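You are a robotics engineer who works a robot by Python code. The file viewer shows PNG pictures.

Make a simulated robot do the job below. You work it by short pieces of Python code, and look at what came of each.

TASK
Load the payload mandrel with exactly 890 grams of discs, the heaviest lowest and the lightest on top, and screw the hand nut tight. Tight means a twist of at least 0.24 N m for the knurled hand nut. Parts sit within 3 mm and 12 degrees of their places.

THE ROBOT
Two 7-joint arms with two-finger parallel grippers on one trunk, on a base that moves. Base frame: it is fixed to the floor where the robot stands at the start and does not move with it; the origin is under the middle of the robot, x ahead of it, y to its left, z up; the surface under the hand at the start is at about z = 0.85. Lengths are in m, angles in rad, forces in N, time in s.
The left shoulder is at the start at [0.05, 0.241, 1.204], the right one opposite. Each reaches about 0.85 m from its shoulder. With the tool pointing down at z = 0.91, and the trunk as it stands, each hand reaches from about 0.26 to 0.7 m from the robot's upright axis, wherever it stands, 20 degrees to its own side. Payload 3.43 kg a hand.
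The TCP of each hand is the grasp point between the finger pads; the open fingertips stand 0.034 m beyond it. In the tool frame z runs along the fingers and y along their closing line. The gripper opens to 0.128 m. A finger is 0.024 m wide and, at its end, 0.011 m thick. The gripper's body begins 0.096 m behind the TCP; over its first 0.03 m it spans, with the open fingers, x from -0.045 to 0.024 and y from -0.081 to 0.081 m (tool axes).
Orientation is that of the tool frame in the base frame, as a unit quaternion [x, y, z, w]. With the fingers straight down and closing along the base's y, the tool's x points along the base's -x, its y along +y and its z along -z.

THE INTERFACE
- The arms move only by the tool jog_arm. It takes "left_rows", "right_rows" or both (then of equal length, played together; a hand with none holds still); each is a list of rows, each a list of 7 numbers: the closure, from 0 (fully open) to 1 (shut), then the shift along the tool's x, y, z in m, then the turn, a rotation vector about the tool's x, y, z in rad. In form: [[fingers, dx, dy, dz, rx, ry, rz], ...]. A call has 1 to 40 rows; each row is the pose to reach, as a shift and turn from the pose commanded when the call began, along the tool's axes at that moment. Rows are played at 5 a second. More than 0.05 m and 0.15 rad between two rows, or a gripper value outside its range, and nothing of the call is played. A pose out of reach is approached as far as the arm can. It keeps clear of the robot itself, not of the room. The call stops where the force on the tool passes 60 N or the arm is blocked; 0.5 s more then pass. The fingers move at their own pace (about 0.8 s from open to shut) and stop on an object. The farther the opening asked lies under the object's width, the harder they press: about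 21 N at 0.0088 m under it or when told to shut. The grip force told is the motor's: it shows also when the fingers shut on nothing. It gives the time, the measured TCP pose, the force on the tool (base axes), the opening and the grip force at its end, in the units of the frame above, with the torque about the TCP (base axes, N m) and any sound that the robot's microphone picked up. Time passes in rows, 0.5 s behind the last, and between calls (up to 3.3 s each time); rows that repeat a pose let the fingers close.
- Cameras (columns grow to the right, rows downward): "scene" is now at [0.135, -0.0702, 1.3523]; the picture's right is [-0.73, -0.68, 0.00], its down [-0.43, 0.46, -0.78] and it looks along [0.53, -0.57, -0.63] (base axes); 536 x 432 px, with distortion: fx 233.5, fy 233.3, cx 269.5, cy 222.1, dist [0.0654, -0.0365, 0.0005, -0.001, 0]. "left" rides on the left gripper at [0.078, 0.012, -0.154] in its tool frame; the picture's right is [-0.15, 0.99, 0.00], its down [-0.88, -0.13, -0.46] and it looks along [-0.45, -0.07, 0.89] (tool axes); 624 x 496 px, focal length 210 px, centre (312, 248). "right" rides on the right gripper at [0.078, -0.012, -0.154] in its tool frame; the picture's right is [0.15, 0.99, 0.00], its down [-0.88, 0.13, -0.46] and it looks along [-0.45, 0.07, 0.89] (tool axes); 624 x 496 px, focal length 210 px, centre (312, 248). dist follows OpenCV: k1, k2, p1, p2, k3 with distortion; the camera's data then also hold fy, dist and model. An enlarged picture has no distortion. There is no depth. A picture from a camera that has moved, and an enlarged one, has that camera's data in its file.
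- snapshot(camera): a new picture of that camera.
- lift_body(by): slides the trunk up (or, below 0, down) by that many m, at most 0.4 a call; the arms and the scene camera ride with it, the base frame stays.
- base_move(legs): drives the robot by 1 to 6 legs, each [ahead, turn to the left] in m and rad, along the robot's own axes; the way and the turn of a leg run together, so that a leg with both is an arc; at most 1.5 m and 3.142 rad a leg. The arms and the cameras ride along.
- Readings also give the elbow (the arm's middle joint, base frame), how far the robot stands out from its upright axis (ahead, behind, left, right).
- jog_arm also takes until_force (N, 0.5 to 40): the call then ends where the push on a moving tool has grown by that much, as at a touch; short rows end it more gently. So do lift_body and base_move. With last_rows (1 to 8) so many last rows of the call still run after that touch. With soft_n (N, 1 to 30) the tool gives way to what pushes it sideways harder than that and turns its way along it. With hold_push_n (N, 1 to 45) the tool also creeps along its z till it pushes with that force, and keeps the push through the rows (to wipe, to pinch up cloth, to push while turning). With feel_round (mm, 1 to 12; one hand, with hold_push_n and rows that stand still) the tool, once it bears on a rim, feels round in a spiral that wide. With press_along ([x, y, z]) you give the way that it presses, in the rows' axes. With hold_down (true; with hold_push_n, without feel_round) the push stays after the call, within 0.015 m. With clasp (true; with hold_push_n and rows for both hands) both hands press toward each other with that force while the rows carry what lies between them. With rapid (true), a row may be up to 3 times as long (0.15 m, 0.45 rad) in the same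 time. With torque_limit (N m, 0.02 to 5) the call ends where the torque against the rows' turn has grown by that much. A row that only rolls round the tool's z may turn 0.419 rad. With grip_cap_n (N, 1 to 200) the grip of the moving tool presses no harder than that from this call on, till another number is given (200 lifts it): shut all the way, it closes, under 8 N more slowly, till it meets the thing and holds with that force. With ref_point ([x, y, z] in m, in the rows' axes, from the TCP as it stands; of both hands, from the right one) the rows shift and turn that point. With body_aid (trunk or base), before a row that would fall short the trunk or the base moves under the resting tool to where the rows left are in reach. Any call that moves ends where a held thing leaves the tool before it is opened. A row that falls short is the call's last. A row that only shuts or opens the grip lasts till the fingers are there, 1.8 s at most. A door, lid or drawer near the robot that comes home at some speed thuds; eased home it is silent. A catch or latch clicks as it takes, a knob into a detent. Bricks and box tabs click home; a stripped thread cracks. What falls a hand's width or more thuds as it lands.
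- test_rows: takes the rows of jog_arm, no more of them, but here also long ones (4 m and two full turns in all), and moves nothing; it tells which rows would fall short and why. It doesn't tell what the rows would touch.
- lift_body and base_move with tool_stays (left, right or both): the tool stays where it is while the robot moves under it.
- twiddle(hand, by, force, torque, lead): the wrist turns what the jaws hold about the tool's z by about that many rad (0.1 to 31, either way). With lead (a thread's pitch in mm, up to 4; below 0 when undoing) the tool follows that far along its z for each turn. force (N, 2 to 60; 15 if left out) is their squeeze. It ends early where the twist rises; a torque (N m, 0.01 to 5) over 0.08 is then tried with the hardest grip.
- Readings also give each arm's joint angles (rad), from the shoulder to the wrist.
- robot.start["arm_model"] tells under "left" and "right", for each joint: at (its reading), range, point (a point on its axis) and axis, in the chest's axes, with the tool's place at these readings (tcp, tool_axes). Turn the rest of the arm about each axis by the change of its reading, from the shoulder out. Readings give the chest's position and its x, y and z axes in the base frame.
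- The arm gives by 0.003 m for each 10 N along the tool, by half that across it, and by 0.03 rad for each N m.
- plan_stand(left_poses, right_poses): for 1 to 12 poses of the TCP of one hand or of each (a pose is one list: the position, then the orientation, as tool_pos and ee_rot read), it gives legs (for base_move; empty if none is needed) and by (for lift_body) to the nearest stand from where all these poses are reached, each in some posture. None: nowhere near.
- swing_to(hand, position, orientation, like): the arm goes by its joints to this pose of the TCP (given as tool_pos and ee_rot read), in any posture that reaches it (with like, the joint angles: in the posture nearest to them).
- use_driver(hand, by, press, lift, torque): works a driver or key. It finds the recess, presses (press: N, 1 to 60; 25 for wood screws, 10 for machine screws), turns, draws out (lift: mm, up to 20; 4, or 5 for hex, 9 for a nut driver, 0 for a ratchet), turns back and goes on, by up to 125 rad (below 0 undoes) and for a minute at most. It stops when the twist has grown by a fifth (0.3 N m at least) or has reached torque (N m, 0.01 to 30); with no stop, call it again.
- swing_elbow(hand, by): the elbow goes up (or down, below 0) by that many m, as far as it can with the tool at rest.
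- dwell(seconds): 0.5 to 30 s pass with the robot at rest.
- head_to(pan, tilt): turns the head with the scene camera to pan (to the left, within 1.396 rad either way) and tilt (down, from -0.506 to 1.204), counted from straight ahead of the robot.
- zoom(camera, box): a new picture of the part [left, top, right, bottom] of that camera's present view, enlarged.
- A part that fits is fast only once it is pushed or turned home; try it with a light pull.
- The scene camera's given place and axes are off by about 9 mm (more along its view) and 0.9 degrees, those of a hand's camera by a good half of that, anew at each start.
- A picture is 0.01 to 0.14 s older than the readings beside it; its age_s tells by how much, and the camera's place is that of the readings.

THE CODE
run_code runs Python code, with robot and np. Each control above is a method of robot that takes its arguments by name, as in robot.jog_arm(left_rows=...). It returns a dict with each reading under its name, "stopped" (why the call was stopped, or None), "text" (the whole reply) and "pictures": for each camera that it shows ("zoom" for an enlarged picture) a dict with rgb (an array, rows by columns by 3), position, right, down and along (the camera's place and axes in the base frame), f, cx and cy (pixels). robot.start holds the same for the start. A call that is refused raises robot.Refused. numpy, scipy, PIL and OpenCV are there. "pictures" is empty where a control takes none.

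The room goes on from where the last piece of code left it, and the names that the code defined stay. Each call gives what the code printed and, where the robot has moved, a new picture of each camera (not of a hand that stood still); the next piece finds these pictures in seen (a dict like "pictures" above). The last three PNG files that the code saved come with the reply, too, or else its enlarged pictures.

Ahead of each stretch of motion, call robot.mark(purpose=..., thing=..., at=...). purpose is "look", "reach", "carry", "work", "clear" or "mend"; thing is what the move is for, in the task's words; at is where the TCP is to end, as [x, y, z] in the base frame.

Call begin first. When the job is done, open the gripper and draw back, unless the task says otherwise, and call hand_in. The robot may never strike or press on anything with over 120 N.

Request:
begin()

```text
The code runs in /workdir/runs/start0.
clock: 0.0
left_tool_pos: [0.371, -0.0313, 1.23]
left_ee_rot: [-0.001, 1.0, -0.001, 0.001]
left_contact_force: [0.5, 0.9, -0.6]
left_ft_torque: [-0.01, 0.01, 0.03]
left_gripper_width: 0.1281
left_grip_force: 0.1
left_joint angles: [2.154, 0.089, -1.433, 1.377, -1.018, 1.84, -1.735]
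left_elbow: [0.3091, 0.2497, 1.3757]
right_tool_pos: [0.3039, -0.4065, 1.2264]
right_ee_rot: [0.0, 1.0, 0.0, 0.001]
right_contact_force: [-0.2, 0.8, -0.4]
right_ft_torque: [0.0, 0.01, -0.01]
right_gripper_width: 0.1281
right_grip_force: 0.0
right_joint angles: [0.162, 2.054, 0.367, 1.852, -0.925, 1.895, -2.7]
right_elbow: [0.0453, -0.5104, 1.3552]
trunk travel left (down, up): [-0.375, 0.026]
robot x, y, heading: [0.0009, 0.0019, 0.001]
stands out: [0.416, 0.28, 0.309, 0.584]
chest position: [-0.0019, -0.0001, 1.2035]
chest axes: [[1.0, 0.0, 0.0], [0.0, 1.0, 0.0], [0.0, 0.0, 1.0]]
head pan, tilt: [-0.824, 0.681]
at 0 s; pictures: scene, right, left
```

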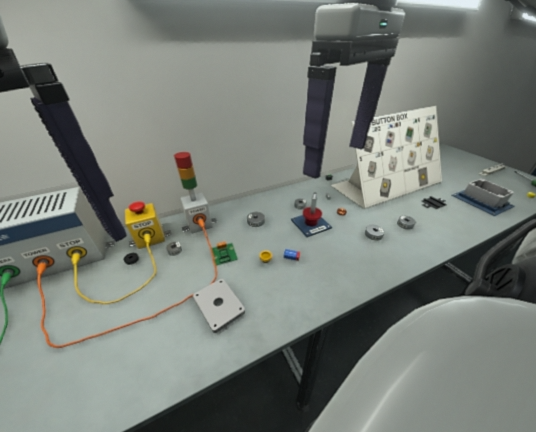

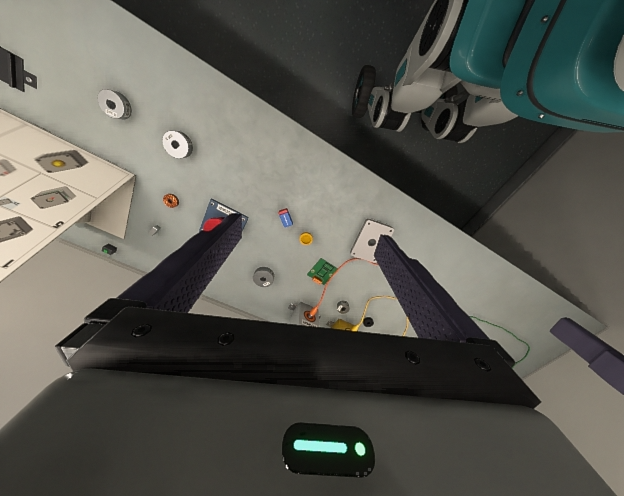

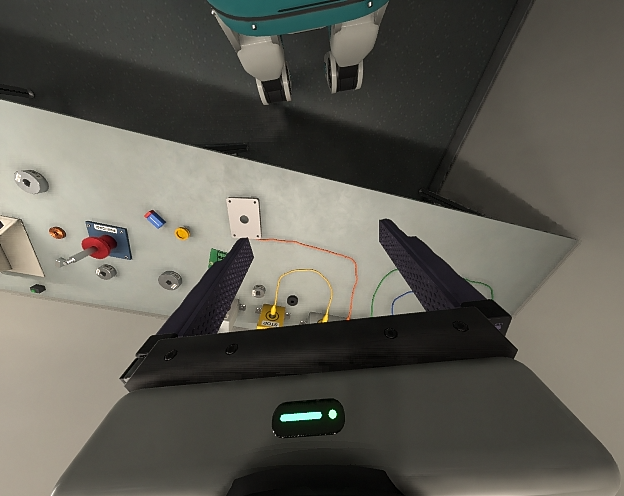

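```python
import numpy as np, cv2
from PIL import Image
print(robot.start.keys())
for k,p in robot.start['pictures'].items():
    print(k,{a:(b if a!='rgb' else b.shape) for a,b in p.items()})
def save(p,name):
    Image.fromarray(p['rgb']).save(name)
r=robot.zoom(camera='scene',box=[235,175,425,265]); z1=r['pictures']['zoom']; save(z1,'z1.png'); print(r['text'])
r=robot.zoom(camera='scene',box=[280,180,360,245]); z2=r['pictures']['zoom']; save(z2,'z2.png')
r=robot.zoom(camera='left',box=[0,160,200,310]); z3=r['pictures']['zoom']; save(z3,'z3.png')
print(z1['rgb'].shape)
```

```text
dict_keys(['stopped', 'text', 'clock', 'left_tool_pos', 'left_ee_rot', 'left_contact_force', 'left_ft_torque', 'left_gripper_width', 'left_grip_force', 'left_joint angles', 'left_elbow', 'right_tool_pos', 'right_ee_rot', 'right_contact_force', 'right_ft_torque', 'right_gripper_width', 'right_grip_force', 'right_joint angles', 'right_elbow', 'trunk travel left (down, up)', 'robot x, y, heading', 'stands out', 'chest position', 'chest axes', 'head pan, tilt', 'pictures', 'arm_model'])
scene {'position': array([ 0.135 , -0.0702,  1.3523]), 'right': array([-0.734 , -0.6791,  0.    ]), 'down': array([-0.4271,  0.4617, -0.7774]), 'along': array([ 0.528 , -0.5707, -0.629 ]), 'f': 233.5, 'cx': 269.5, 'cy': 222.1, 'fy': 233.3, 'dist': array([ 0.0654, -0.0365,  0.0005, -0.001 ,  0.    ]), 'model': 'radial', 'age_s': 0.054, 'rgb': (432, 536, 3)}
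right {'position': array([ 0.2265, -0.4195,  1.3801]), 'right': array([-0.1474,  0.9891,  0.0012]), 'down': array([0.8805, 0.1307, 0.4556]), 'along': array([ 0.4505,  0.0682, -0.8902]), 'f': 210.1, 'cx': 312.0, 'cy': 248.0, 'age_s': 0.041, 'rgb': (496, 624, 3)}
left {'position': array([ 0.2932, -0.0194,  1.3841]), 'right': array([ 1.471e-01,  9.891e-01, -5.000e-04]), 'down': array([ 0.8796, -0.1306,  0.4574]), 'along': array([ 0.4524, -0.0677, -0.8893]), 'f': 210.1, 'cx': 312.0, 'cy': 248.0, 'age_s': 0.029, 'rgb': (496, 624, 3)}
2.87 times; it has an f, cx and cy of its own
(434, 536, 3)
at 0 s; pictures: z1.png, z2.png, z3.png
```

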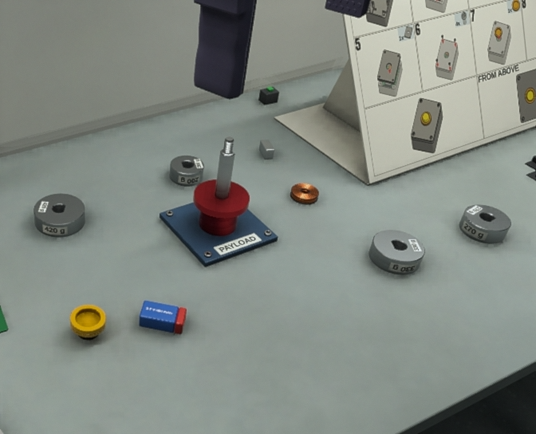

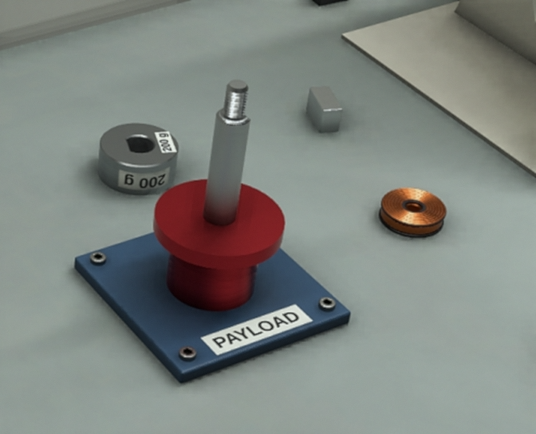

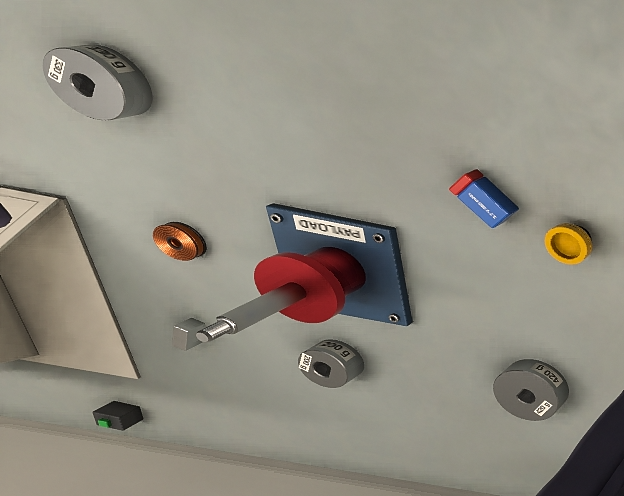

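```python
Z={}
def zm(cam,cx,cy,h,name=None):
    asp={'scene':536/432}.get(cam,624/496)
    r=robot.zoom(camera=cam,box=[cx-h*asp,cy-h,cx+h*asp,cy+h])
    p=r['pictures']['zoom']
    if name: Z[name]=p
    return p
def mont(ps,name,cols=2,scale=1):
    ims=[p['rgb'] if isinstance(p,dict) else p for p in ps]
    H=max(i.shape[0] for i in ims);W=max(i.shape[1] for i in ims)
    rows=(len(ims)+cols-1)//cols
    M=np.zeros((rows*H,cols*W,3),np.uint8)
    for k,i in enumerate(ims):
        M[(k//cols)*H:(k//cols)*H+i.shape[0],(k%cols)*W:(k%cols)*W+i.shape[1]]=i
    if scale!=1: M=cv2.resize(M,None,fx=scale,fy=scale,interpolation=cv2.INTER_CUBIC)
    Image.fromarray(M).save(name)
a=[zm('scene',256,219,20,'s420'),zm('scene',300,204,20,'s200'),zm('scene',374,233,20,'sA'),zm('scene',406,222,20,'sB')]
mont(a,'m1.png')
a=[zm('right',263,277,22,'r420'),zm('right',177,144,22,'rA'),zm('right',114,104,22,'rB'),zm('right',342,307,22,'rnut')]
mont(a,'m2.png')
a=[zm('left',170,280,22,'l420'),zm('left',105,271,22,'l200'),zm('left',75,255,30,'lman'),zm('left',275,295,30,'lnut')]
mont(a,'m3.png')
```

```text
at 0 s; pictures: m1.png, m2.png, m3.png
```

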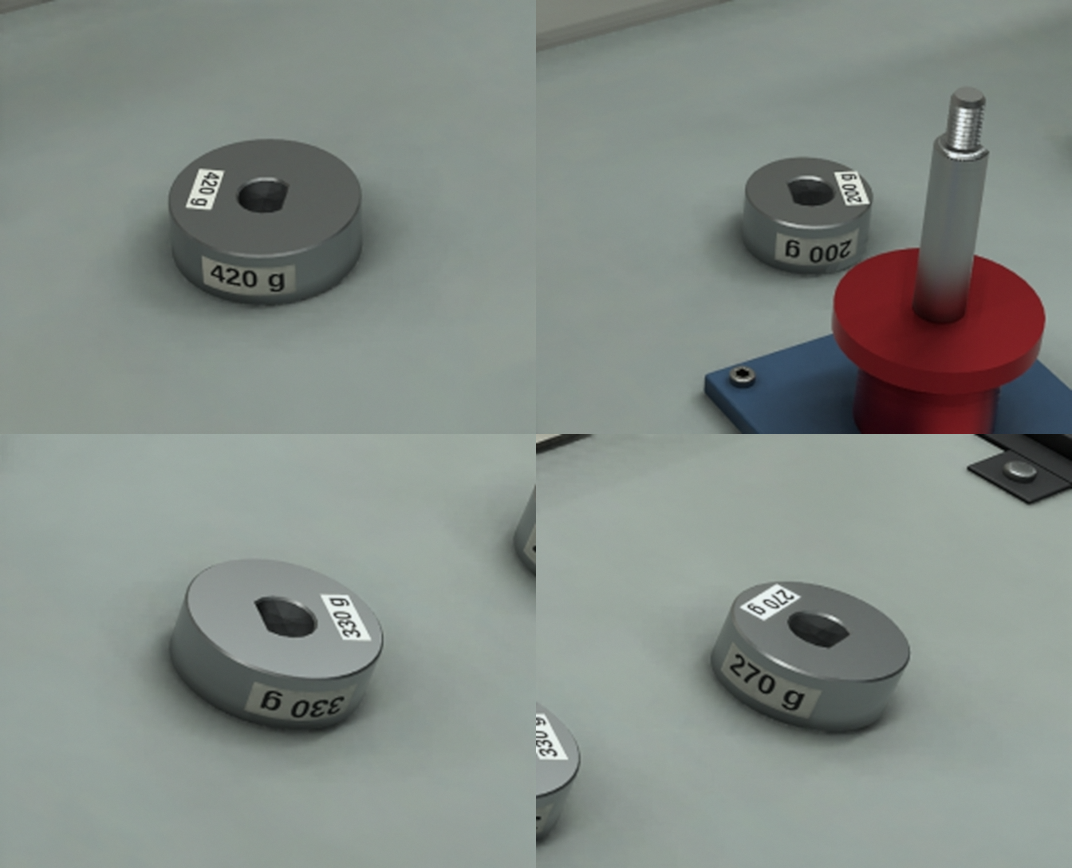

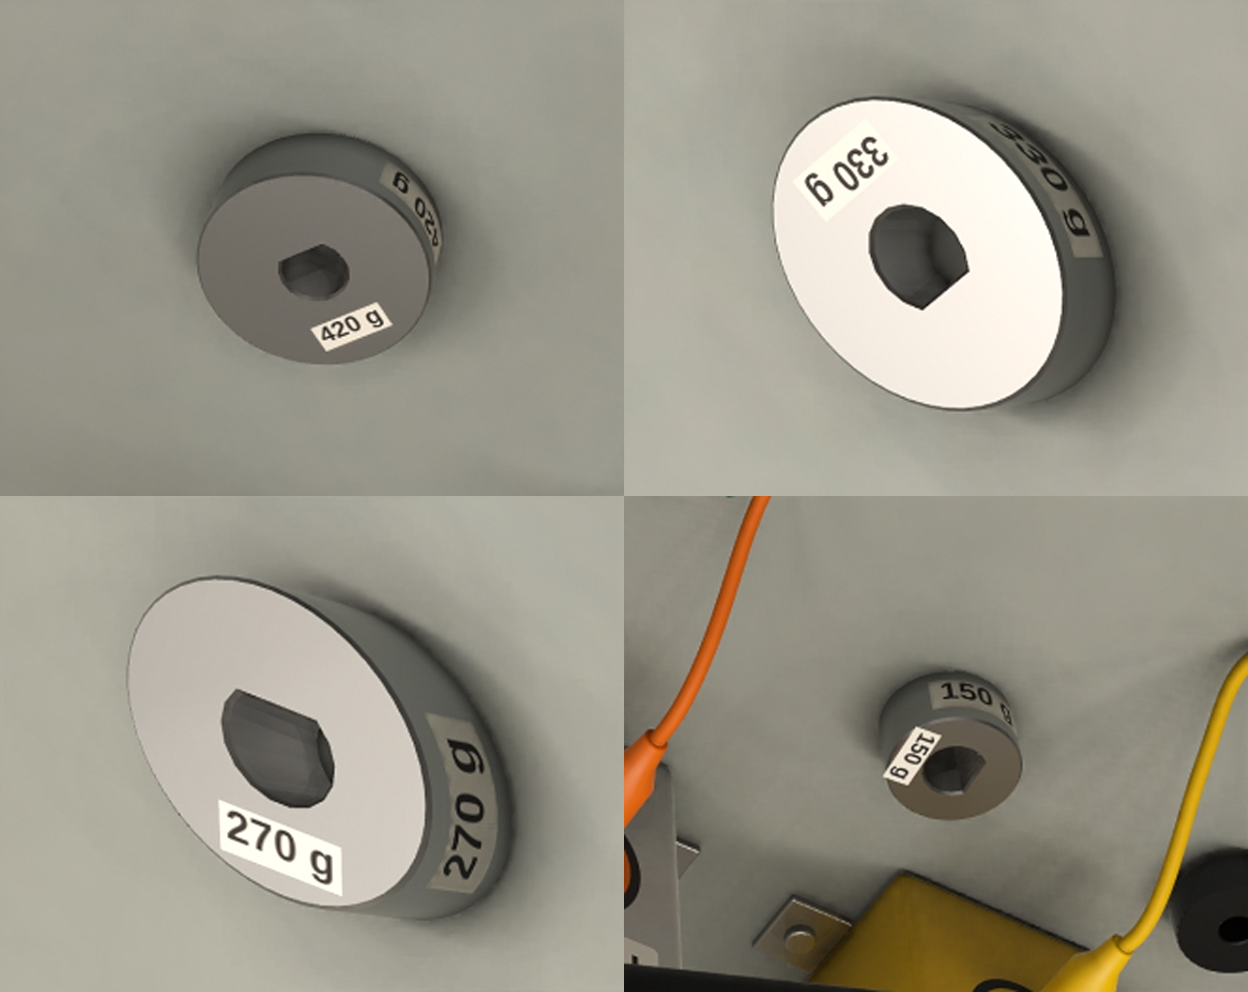

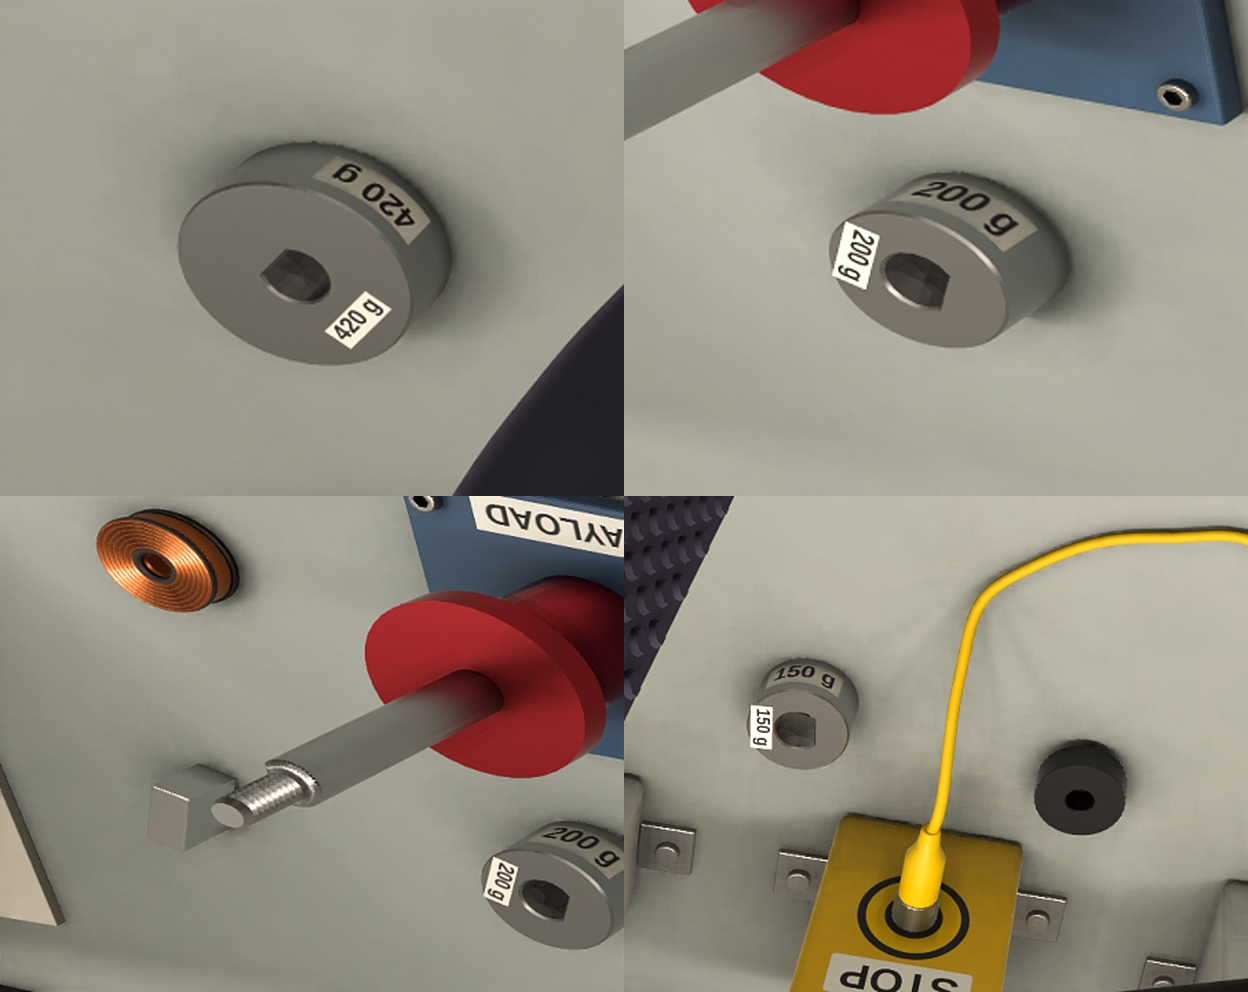

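```python
a=[zm('scene',315,198,10,'stop'),zm('scene',313,212,25,'sman'),zm('scene',131,258,16,'snut'),zm('scene',150,250,45,'snut2')]
mont(a,'m1.png')
a=[zm('left',68,262,10,'ltop'),zm('left',90,250,15,'lbase'),zm('left',292,300,12,'lnut'),zm('right',368,321,12,'rnut')]
mont(a,'m2.png')
a=[zm('right',220,220,30,'rman'),zm('right',300,260,100,'rwide')]
mont(a,'m3.png')
```

```text
at 0 s; pictures: m1.png, m2.png, m3.png
```

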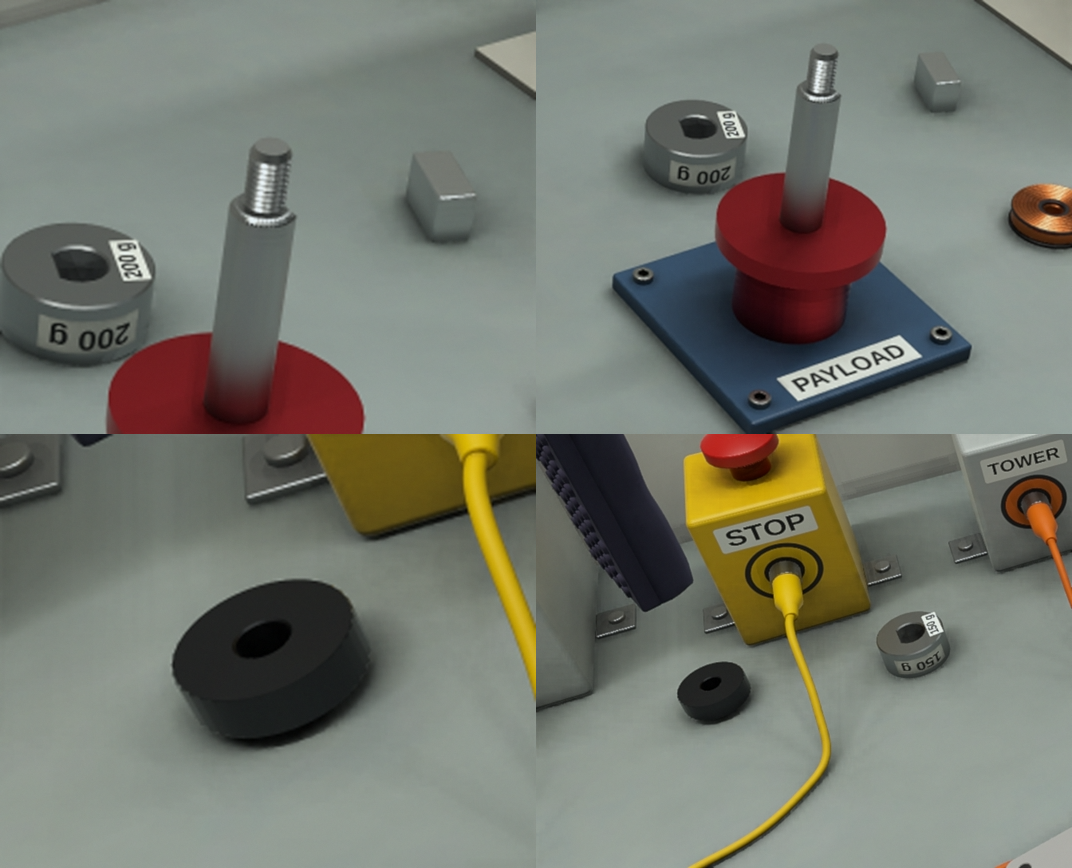

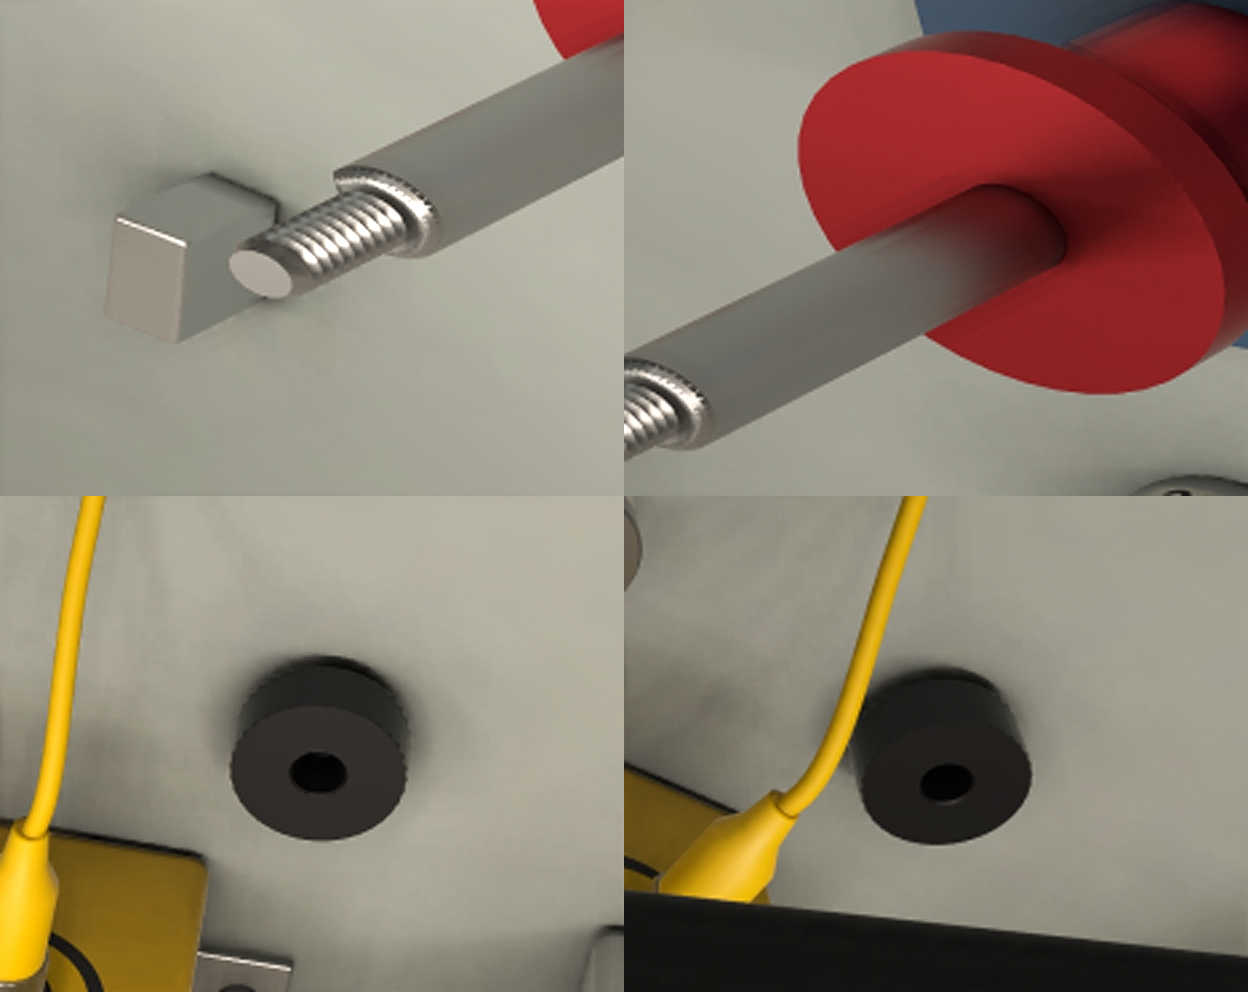

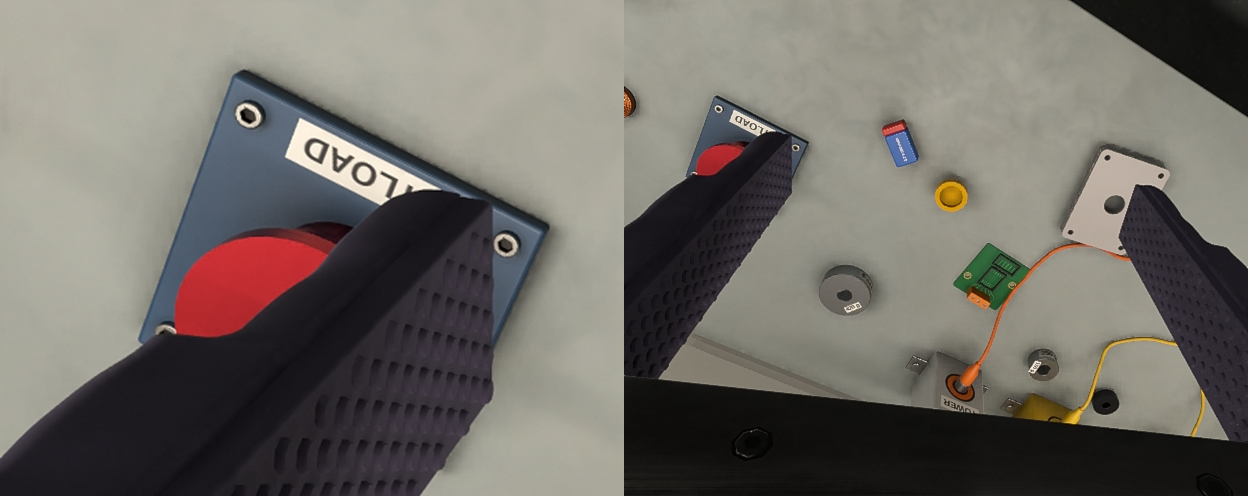

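```python
from scipy.spatial.transform import Rotation as Rot
from scipy.optimize import least_squares
def ray(p,u,v):
    if 'dist' in p and p.get('dist') is not None and np.any(p['dist']):
        K=np.array([[p['f'],0,p['cx']],[0,p.get('fy',p['f']),p['cy']],[0,0,1]])
        x,y=cv2.undistortPoints(np.array([[[u,v]]],float),K,np.array(p['dist']))[0,0]
    else:
        x=(u-p['cx'])/p['f'];y=(v-p['cy'])/p.get('fy',p['f'])
    d=p['along']+x*p['right']+y*p['down']
    return np.array(p['position']),d/np.linalg.norm(d)
def proj(p,X):
    X=np.atleast_2d(X)-p['position']
    z=X@p['along'];x=X@p['right']/z;y=X@p['down']/z
    if 'dist' in p and p.get('dist') is not None and np.any(p['dist']):
        k1,k2,p1,p2,k3=p['dist'];r2=x*x+y*y;s=1+k1*r2+k2*r2*r2+k3*r2**3
        x,y=x*s+2*p1*x*y+p2*(r2+2*x*x),y*s+p1*(r2+2*y*y)+2*p2*x*y
    return np.c_[p['cx']+p['f']*x,p['cy']+p.get('fy',p['f'])*y]
def onz(p,u,v,z):
    o,d=ray(p,u,v);return o+d*(z-o[2])/d[2]
def tri(*obs):
    A=np.zeros((3,3));b=np.zeros(3);R=[]
    for p,u,v in obs:
        o,d=ray(p,u,v);M=np.eye(3)-np.outer(d,d);A+=M;b+=M@o;R.append((M,o))
    X=np.linalg.solve(A,b)
    return X,[round(float(np.linalg.norm(M@(X-o)))*1000,1) for M,o in R]
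np.set_printoptions(precision=4,suppress=True)
print({a:b for a,b in Z['s420'].items() if a!='rgb'})
print('420',tri((Z['s420'],263,195),(Z['r420'],314,271),(Z['l420'],296,275)))
print('420 rl',tri((Z['r420'],314,271),(Z['l420'],296,275)))
print('200',tri((Z['s200'],809-536,191),(Z['l200'],917-624,280)))
print('270',tri((Z['sB'],819-536,628-434),(Z['rB'],277,745-496)))
print('330',tri((Z['sA'],285,616-434),(Z['rA'],918-624,256)))
print('nut',tri((Z['snut'],263,638-434),(Z['lnut'],318,772-496),(Z['rnut'],947-624,781-496)))
print('nut rl',tri((Z['lnut'],318,772-496),(Z['rnut'],947-624,781-496)))
print('top',tri((Z['stop'],270,148),(Z['ltop'],261,274)))
print('scr1',tri((Z['sman'],941-536,334),(Z['rman'],249,114)))
print('scr2',tri((Z['sman'],760-536,398),(Z['rman'],507,244)))
```

```text
{'position': array([ 0.135 , -0.0702,  1.3523]), 'right': array([-0.734 , -0.6791,  0.    ]), 'down': array([-0.4271,  0.4617, -0.7774]), 'along': array([ 0.528 , -0.5707, -0.629 ]), 'f': 2527.1, 'cx': 413.5, 'cy': 250.6, 'age_s': 0.054}
420 (array([ 0.6121, -0.5106,  0.8577]), [5.4, 3.8, 2.3])
420 rl (array([ 0.6112, -0.5086,  0.8637]), [0.8, 0.8])
200 (array([ 0.5621, -0.7104,  0.8424]), [1.8, 1.8])
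270 (array([ 0.2202, -0.8399,  0.8582]), [1.4, 1.4])
330 (array([ 0.277 , -0.7195,  0.858 ]), [2.8, 2.8])
nut (array([ 0.744 , -0.1466,  0.8555]), [8.5, 5.4, 5.0])
nut rl (array([ 0.7394, -0.1494,  0.8661]), [0.7, 0.7])
top (array([ 0.4683, -0.6493,  0.9491]), [1.0, 1.0])
scr1 (array([ 0.4043, -0.6518,  0.8461]), [3.5, 3.5])
scr2 (array([ 0.4343, -0.5721,  0.8473]), [4.1, 4.1])
at 0 s; pictures: none, as the robot has not moved
```

```python
S0=robot.start['pictures']
for c,pts in (('left',[(0,100),(210,150),(420,200),(578,238)]),('right',[(120,0),(300,120),(450,222),(605,328)]),('scene',[(125,431),(300,338),(450,258)])):
    print(c,[onz(S0[c],u,v,0.845)[:2] for u,v in pts])
print('back',[onz(S0['left'],u,v,0.845)[:2] for u,v in [(0,287),(160,315)]])
import pprint
pprint.pprint(robot.start['arm_model'])
for nm,c,u,v in [('stopbox','scene',146,248),('towerbox','scene',200,230),('stand corner','scene',363,208),('stand corner2','scene',331,187),('ctrl','scene',100,258),('coil','scene',342,212)]:
    print(nm,onz(S0[c],u,v,0.84))
Image.fromarray(cv2.resize(S0['scene']['rgb'],None,fx=2.3,fy=2.3,interpolation=cv2.INTER_CUBIC)).save('m1.png')
Image.fromarray(cv2.resize(S0['right']['rgb'],None,fx=2,fy=2,interpolation=cv2.INTER_CUBIC)).save('m2.png')
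```

```text
left [array([ 0.1215, -0.6626]), array([ 0.2789, -0.2575]), array([0.4706, 0.2358]), array([0.6461, 0.6847])]
right [array([ 0.0565, -0.7902]), array([ 0.191 , -0.4506]), array([ 0.365 , -0.0225]), array([0.6607, 0.701 ])]
scene [array([0.3672, 0.0223]), array([ 0.2477, -0.2874]), array([ 0.0736, -0.7604])]
back [array([ 0.5597, -1.0664]), array([ 0.7477, -0.6179])]
{'left': {'at': [2.15339,
                 0.08971,
                 -1.43257,
                 1.37776,
                 -1.01753,
                 1.83993,
                 -1.73503],
          'axis': [[0.0, -1.0, 0.0],
                   [-0.5502, 0.0, 0.835],
                   [-0.8317, -0.0895, -0.548],
                   [0.5553, -0.1372, -0.8203],
                   [-0.1577, 0.951, -0.2659],
                   [0.9865, 0.1636, -0.0002],
                   [0.0002, 0.0001, 1.0]],
          'point': [[0.05, 0.1767, 0.0],
                    [0.05, 0.2411, 0.0],
                    [0.1273, 0.2495, 0.051],
                    [0.3078, 0.2492, 0.1732],
                    [0.3393, 0.1634, 0.2088],
                    [0.3714, -0.0306, 0.2631],
                    [0.3714, -0.0306, 0.2081]],
          'range': [[-1.15192, 2.96706],
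                    [-0.40143, 2.56563],
                    [-2.56563, 2.56563],
                    [0.03491, 2.51327],
                    [-2.86234, 2.86234],
                    [-2.00713, 2.00713],
                    [-3.00197, 3.00197]],
          'slides': [False, False, False, False, False, False, False],
          'tcp': [0.3714, -0.0306, 0.0271],
          'tool_axes': [[-1.0, -0.0001, 0.0002],
                        [-0.0001, 1.0, -0.0001],
                        [-0.0002, -0.0001, -1.0]]},
 'right': {'at': [0.16301,
                  2.05443,
                  0.36687,
                  1.85092,
                  -0.92555,
                  1.89613,
                  -2.7002],
           'axis': [[0.0, -1.0, 0.0],
                    [-0.9867, 0.0, -0.1623],
                    [-0.0754, -0.8853, 0.4588],
                    [-0.488, 0.434, 0.7573],
                    [0.8566, 0.405, 0.3198],
                    [-0.4276, 0.9039, 0.0005],
                    [-0.0001, 0.0005, -1.0]],
           'point': [[0.05, -0.1768, 0.0],
                     [0.05, -0.2412, 0.0],
                     [0.043, -0.3235, 0.0427],
                     [0.044, -0.5123, 0.1515],
                     [0.1296, -0.4895, 0.1936],
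                     [0.3043, -0.4069, 0.2588],
                     [0.3043, -0.4068, 0.2038]],
           'range': [[-1.15192, 2.96706],
                     [-0.40143, 2.56563],
                     [-2.56563, 2.56563],
                     [0.03491, 2.51327],
                     [-2.86234, 2.86234],
                     [-2.00713, 2.00713],
                     [-3.00197, 3.00197]],
           'slides': [False, False, False, False, False, False, False],
           'tcp': [0.3043, -0.4067, 0.0228],
           'tool_axes': [[-1.0, -0.0005, 0.0001],
                         [-0.0005, 1.0, 0.0005],
                         [-0.0001, 0.0005, -1.0]]}}
stopbox [ 0.7544 -0.1902  0.84  ]
towerbox [ 0.7064 -0.3473  0.84  ]
stand corner [ 0.3656 -0.8338  0.84  ]
stand corner2 [ 0.5343 -0.8876  0.84  ]
ctrl [ 0.8106 -0.0849  0.84  ]
coil [ 0.41   -0.7588  0.84  ]
at 0 s; pictures: m1.png, m2.png
```

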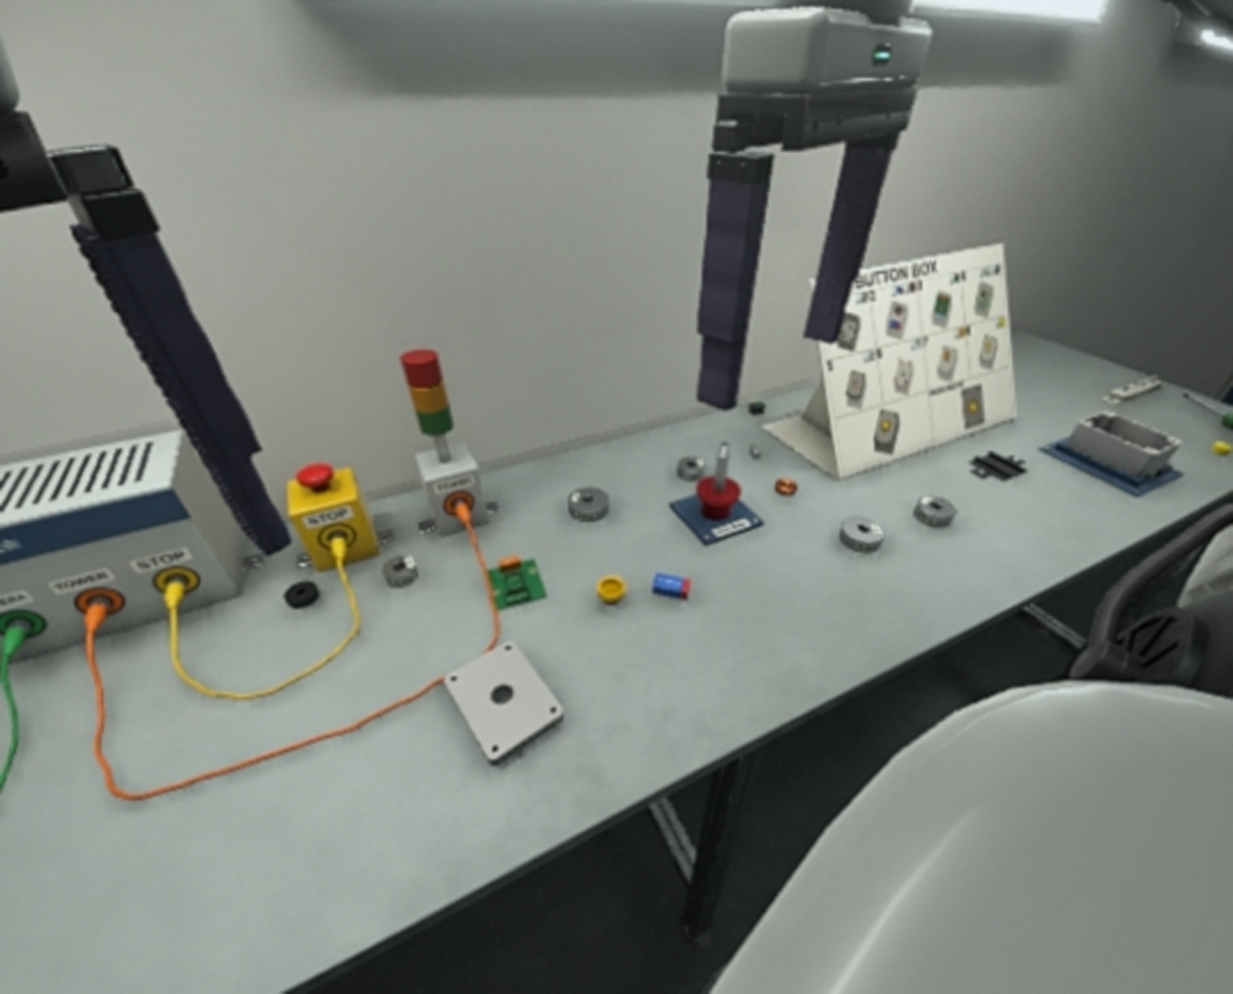

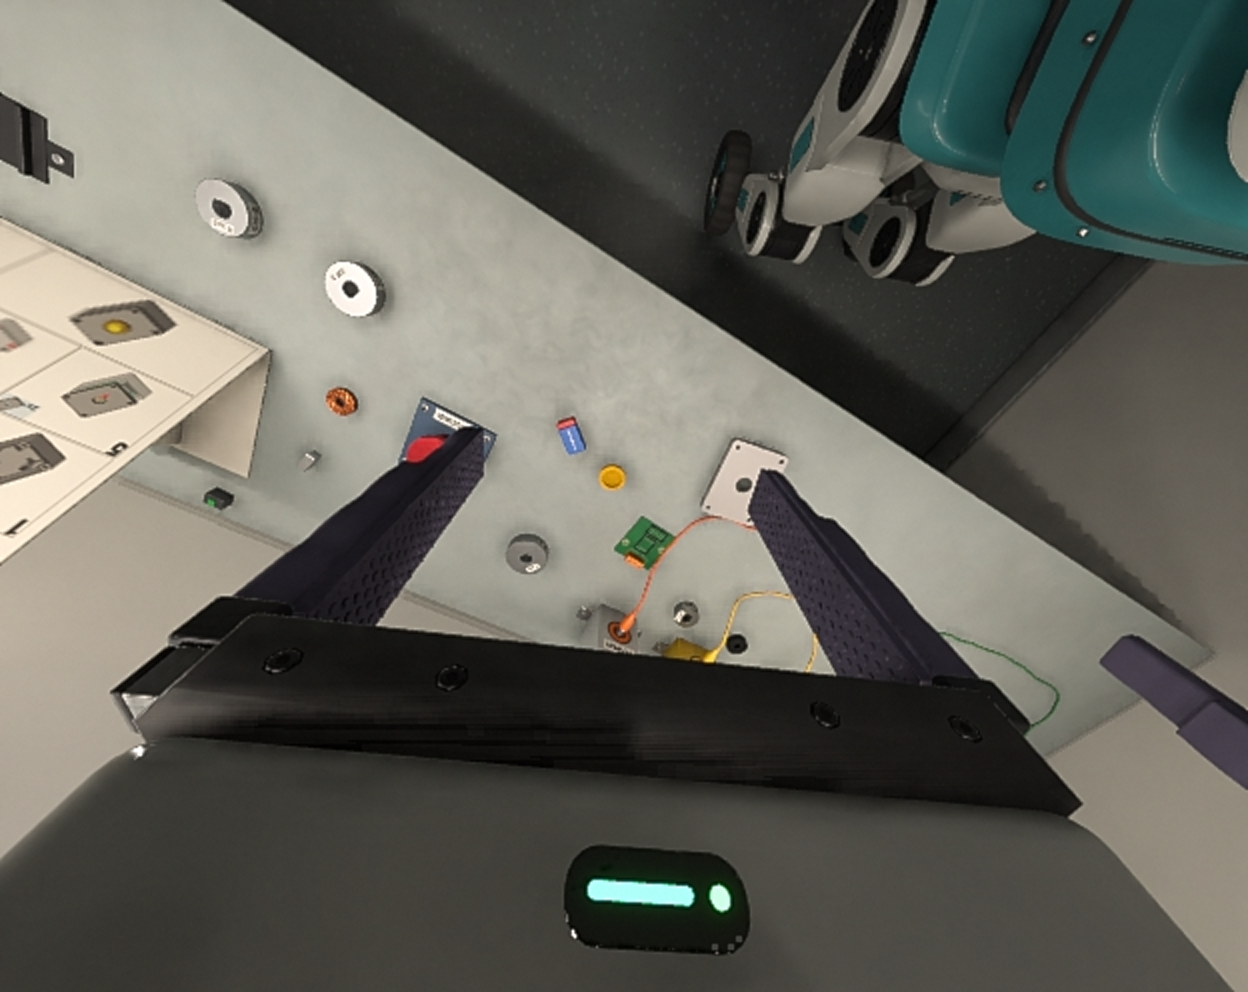

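```python
a=[zm('left',300,70,90,'lbody'),zm('right',490,90,110,'rbody')]
mont(a,'m1.png')
nb=np.array([0.9317,-0.3633]);tb=np.array([0.3633,0.9317])
def ds(X): return np.array([X[:2]@nb,X[:2]@tb])
for u,v in [(246,148),(205,148),(33,95),(420,193),(470,205)]:
    X=onz(S0['left'],u,v,0.03);print('foot',X,ds(X))
X=onz(S0['scene'],303,405,0.0);print('leg',X,ds(X))
def Rdown(yaw):
    return Rot.from_euler('z',yaw)*Rot.from_quat([0,1,0,0])
def pose(p,yaw): return list(map(float,p))+list(map(float,Rdown(yaw).as_quat()))
P420=[0.611,-0.509,0.875];P200=[0.565,-0.708,0.875];P270=[0.22,-0.84,0.875];PM=[0.468,-0.645,0.95];PN=[0.74,-0.149,0.885]
y=-0.37
for nm,kw in [('discs',dict(right_poses=[pose(p,y) for p in (P420,P200,P270,PM)])),
              ('all r',dict(right_poses=[pose(p,y) for p in (P420,P200,P270,PM,PN)])),
              ('l nut',dict(right_poses=[pose(p,y) for p in (P420,P200,P270,PM)],left_poses=[pose(p,y) for p in (PM,PN)]))]:
    r=robot.plan_stand(**kw);print(nm,r['text'])
```

```text
Traceback (most recent call last):
  File "code6", line 2, in <module>
    a=[zm('left',300,70,90,'lbody'),zm('right',490,90,110,'rbody')]
       ~~^^^^^^^^^^^^^^^^^^^^^^^^^^
  File "code2", line 5, in zm
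    r=robot.zoom(camera=cam,box=[cx-h*asp,cy-h,cx+h*asp,cy+h])
Refused: -20 is not a number from 0 to 496
at 0 s; pictures: none, as the robot has not moved
```

```python
def zm(cam,cx,cy,h,name=None):
    W,H={'scene':(536,432)}.get(cam,(624,496));asp=W/H
    cx=min(max(cx,h*asp),W-h*asp);cy=min(max(cy,h),H-h)
    r=robot.zoom(camera=cam,box=[max(0,cx-h*asp),max(0,cy-h),min(W,cx+h*asp),min(H,cy+h)])
    p=r['pictures']['zoom']
    if name: Z[name]=p
    return p
a=[zm('left',300,70,90,'lbody'),zm('right',490,90,110,'rbody')]
mont(a,'m1.png')
nb=np.array([0.9317,-0.3633]);tb=np.array([0.3633,0.9317])
def ds(X): return np.array([X[:2]@nb,X[:2]@tb])
for u,v in [(246,148),(205,148),(33,95),(420,193),(470,205)]:
    X=onz(S0['left'],u,v,0.03);print('foot',X,ds(X))
X=onz(S0['scene'],303,405,0.0);print('leg',X,ds(X))
def Rdown(yaw):
    return Rot.from_euler('z',yaw)*Rot.from_quat([0,1,0,0])
def pose(p,yaw): return list(map(float,p))+list(map(float,Rdown(yaw).as_quat()))
P420=[0.611,-0.509,0.875];P200=[0.565,-0.708,0.875];P270=[0.22,-0.84,0.875];PM=[0.468,-0.645,0.95];PN=[0.74,-0.149,0.885]
y=-0.37
for nm,kw in [('discs',dict(right_poses=[pose(p,y) for p in (P420,P200,P270,PM)])),
              ('all r',dict(right_poses=[pose(p,y) for p in (P420,P200,P270,PM,PN)])),
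              ('l nut',dict(right_poses=[pose(p,y) for p in (P420,P200,P270,PM)],left_poses=[pose(p,y) for p in (PM,PN)]))]:
    r=robot.plan_stand(**kw);print(nm,r['text'])
```

```text
foot [ 0.2779 -0.4063  0.03  ] [ 0.4066 -0.2776]
foot [ 0.2428 -0.6425  0.03  ] [ 0.4597 -0.5104]
foot [-0.1318 -1.4448  0.03  ] [ 0.4021 -1.394 ]
foot [0.6927 0.6178 0.03  ] [0.4209 0.8272]
foot [0.8206 0.9485 0.03  ] [0.42   1.1819]
leg [ 0.2445 -0.4171  0.    ] [ 0.3793 -0.2998]
discs legs: [[0.0, -1.107], [0.1677, 0.0], [0.0, 1.368]]
by: 0.0
all r legs: [[0.0, -1.107], [0.1677, 0.0], [0.0, 1.63]]
by: -0.1
l nut legs: None
by: None
at 0 s; pictures: scene, m1.png
```

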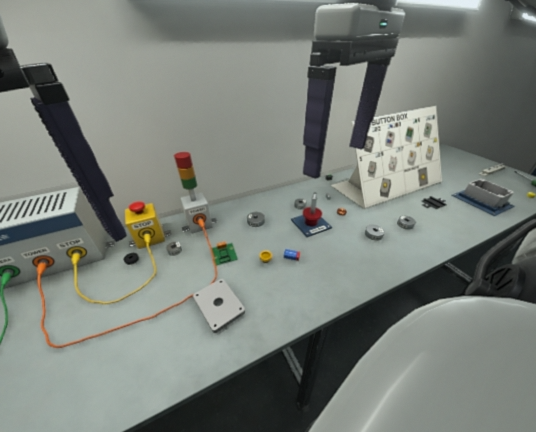

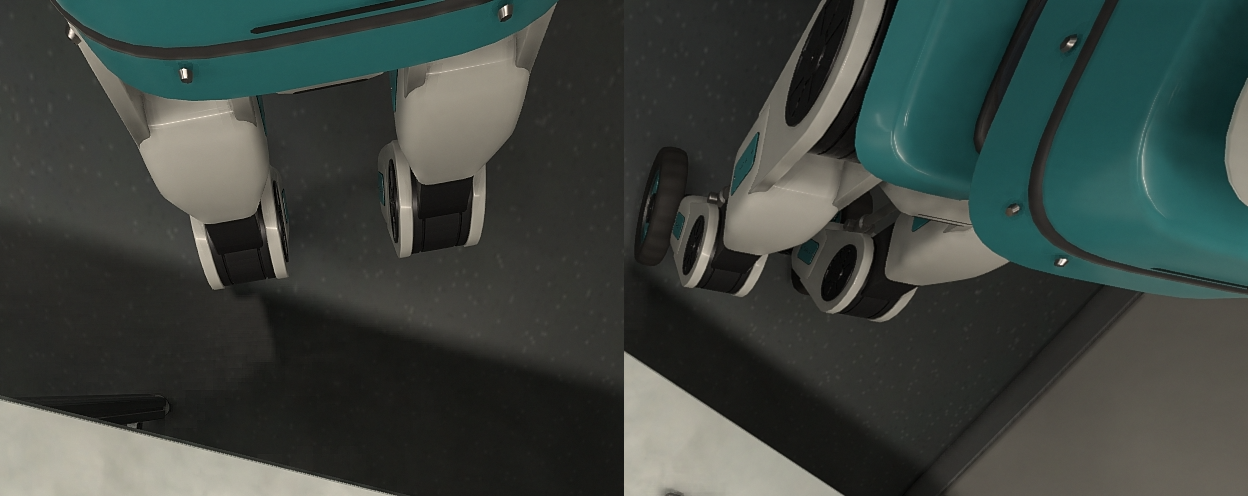

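```python
print('rknee',tri((Z['lbody'],248,287),(Z['rbody'],718-624,294)))
print('lknee',tri((Z['lbody'],440,251),(Z['rbody'],858-624,318)))
print('screw',tri((Z['lbody'],186,73),(Z['rbody'],1061-624,261)))
print('screw2',tri((Z['lbody'],71,33),(Z['rbody'],1013-624,210)))
for z in (0.07,0.09,0.11): print('wheel',onz(Z['rbody'],652-624,203,z),onz(Z['rbody'],650-624,263,z),onz(Z['rbody'],668-624,148,z))
print('leg', [onz(S0['scene'],303,407,z) for z in (0,0.03)])
a=[zm('scene',310,370,60,'sleg'),zm('left',225,150,30,'lleg'),zm('right',365,95,35,'rwheel'),zm('right',420,110,70,'rw2')]
mont([np.clip(255*(p['rgb']/255.)**0.5,0,255).astype(np.uint8) for p in a],'m1.png')
AM=robot.start['arm_model']
def fk(hand,q,full=False):
    m=AM[hand];R=np.eye(3);t=np.zeros(3);pts=[]
    for i in range(7):
        ax=np.array(m['axis'][i]);ax/=np.linalg.norm(ax);pt=np.array(m['point'][i])
        pts.append(R@pt+t)
        Ri=Rot.from_rotvec(ax*(q[i]-m['at'][i])).as_matrix()
        t=R@(pt-Ri@pt)+t;R=R@Ri
    P=R@np.array(m['tcp'])+t;Rt=R@np.array(m['tool_axes']).T
    return (P,Rt,pts) if full else (P,Rt)
print(fk('right',robot.start['right_joint angles']))
```

```text
rknee (array([ 0.1531, -0.1306,  0.4516]), [4.7, 4.7])
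lknee (array([0.151 , 0.1281, 0.4426]), [4.2, 4.2])
screw (array([ 0.1444, -0.0758,  0.9987]), [3.7, 3.7])
screw2 (array([ 0.1233, -0.1259,  0.9997]), [3.7, 3.7])
wheel [-0.0339 -0.213   0.07  ] [ 0.0784 -0.1891  0.07  ] [-0.1325 -0.2029  0.07  ]
wheel [-0.0299 -0.2162  0.09  ] [ 0.0807 -0.1926  0.09  ] [-0.127  -0.2063  0.09  ]
wheel [-0.0259 -0.2193  0.11  ] [ 0.0829 -0.1961  0.11  ] [-0.1215 -0.2096  0.11  ]
leg [array([ 0.2401, -0.4111,  0.    ]), array([ 0.2378, -0.4036,  0.03  ])]
(array([ 0.3044, -0.4063,  0.0223]), array([[-1.    , -0.0014, -0.0007],
       [-0.0014,  1.    ,  0.0013],
       [ 0.0007,  0.0013, -1.    ]]))
at 0 s; pictures: m1.png
```

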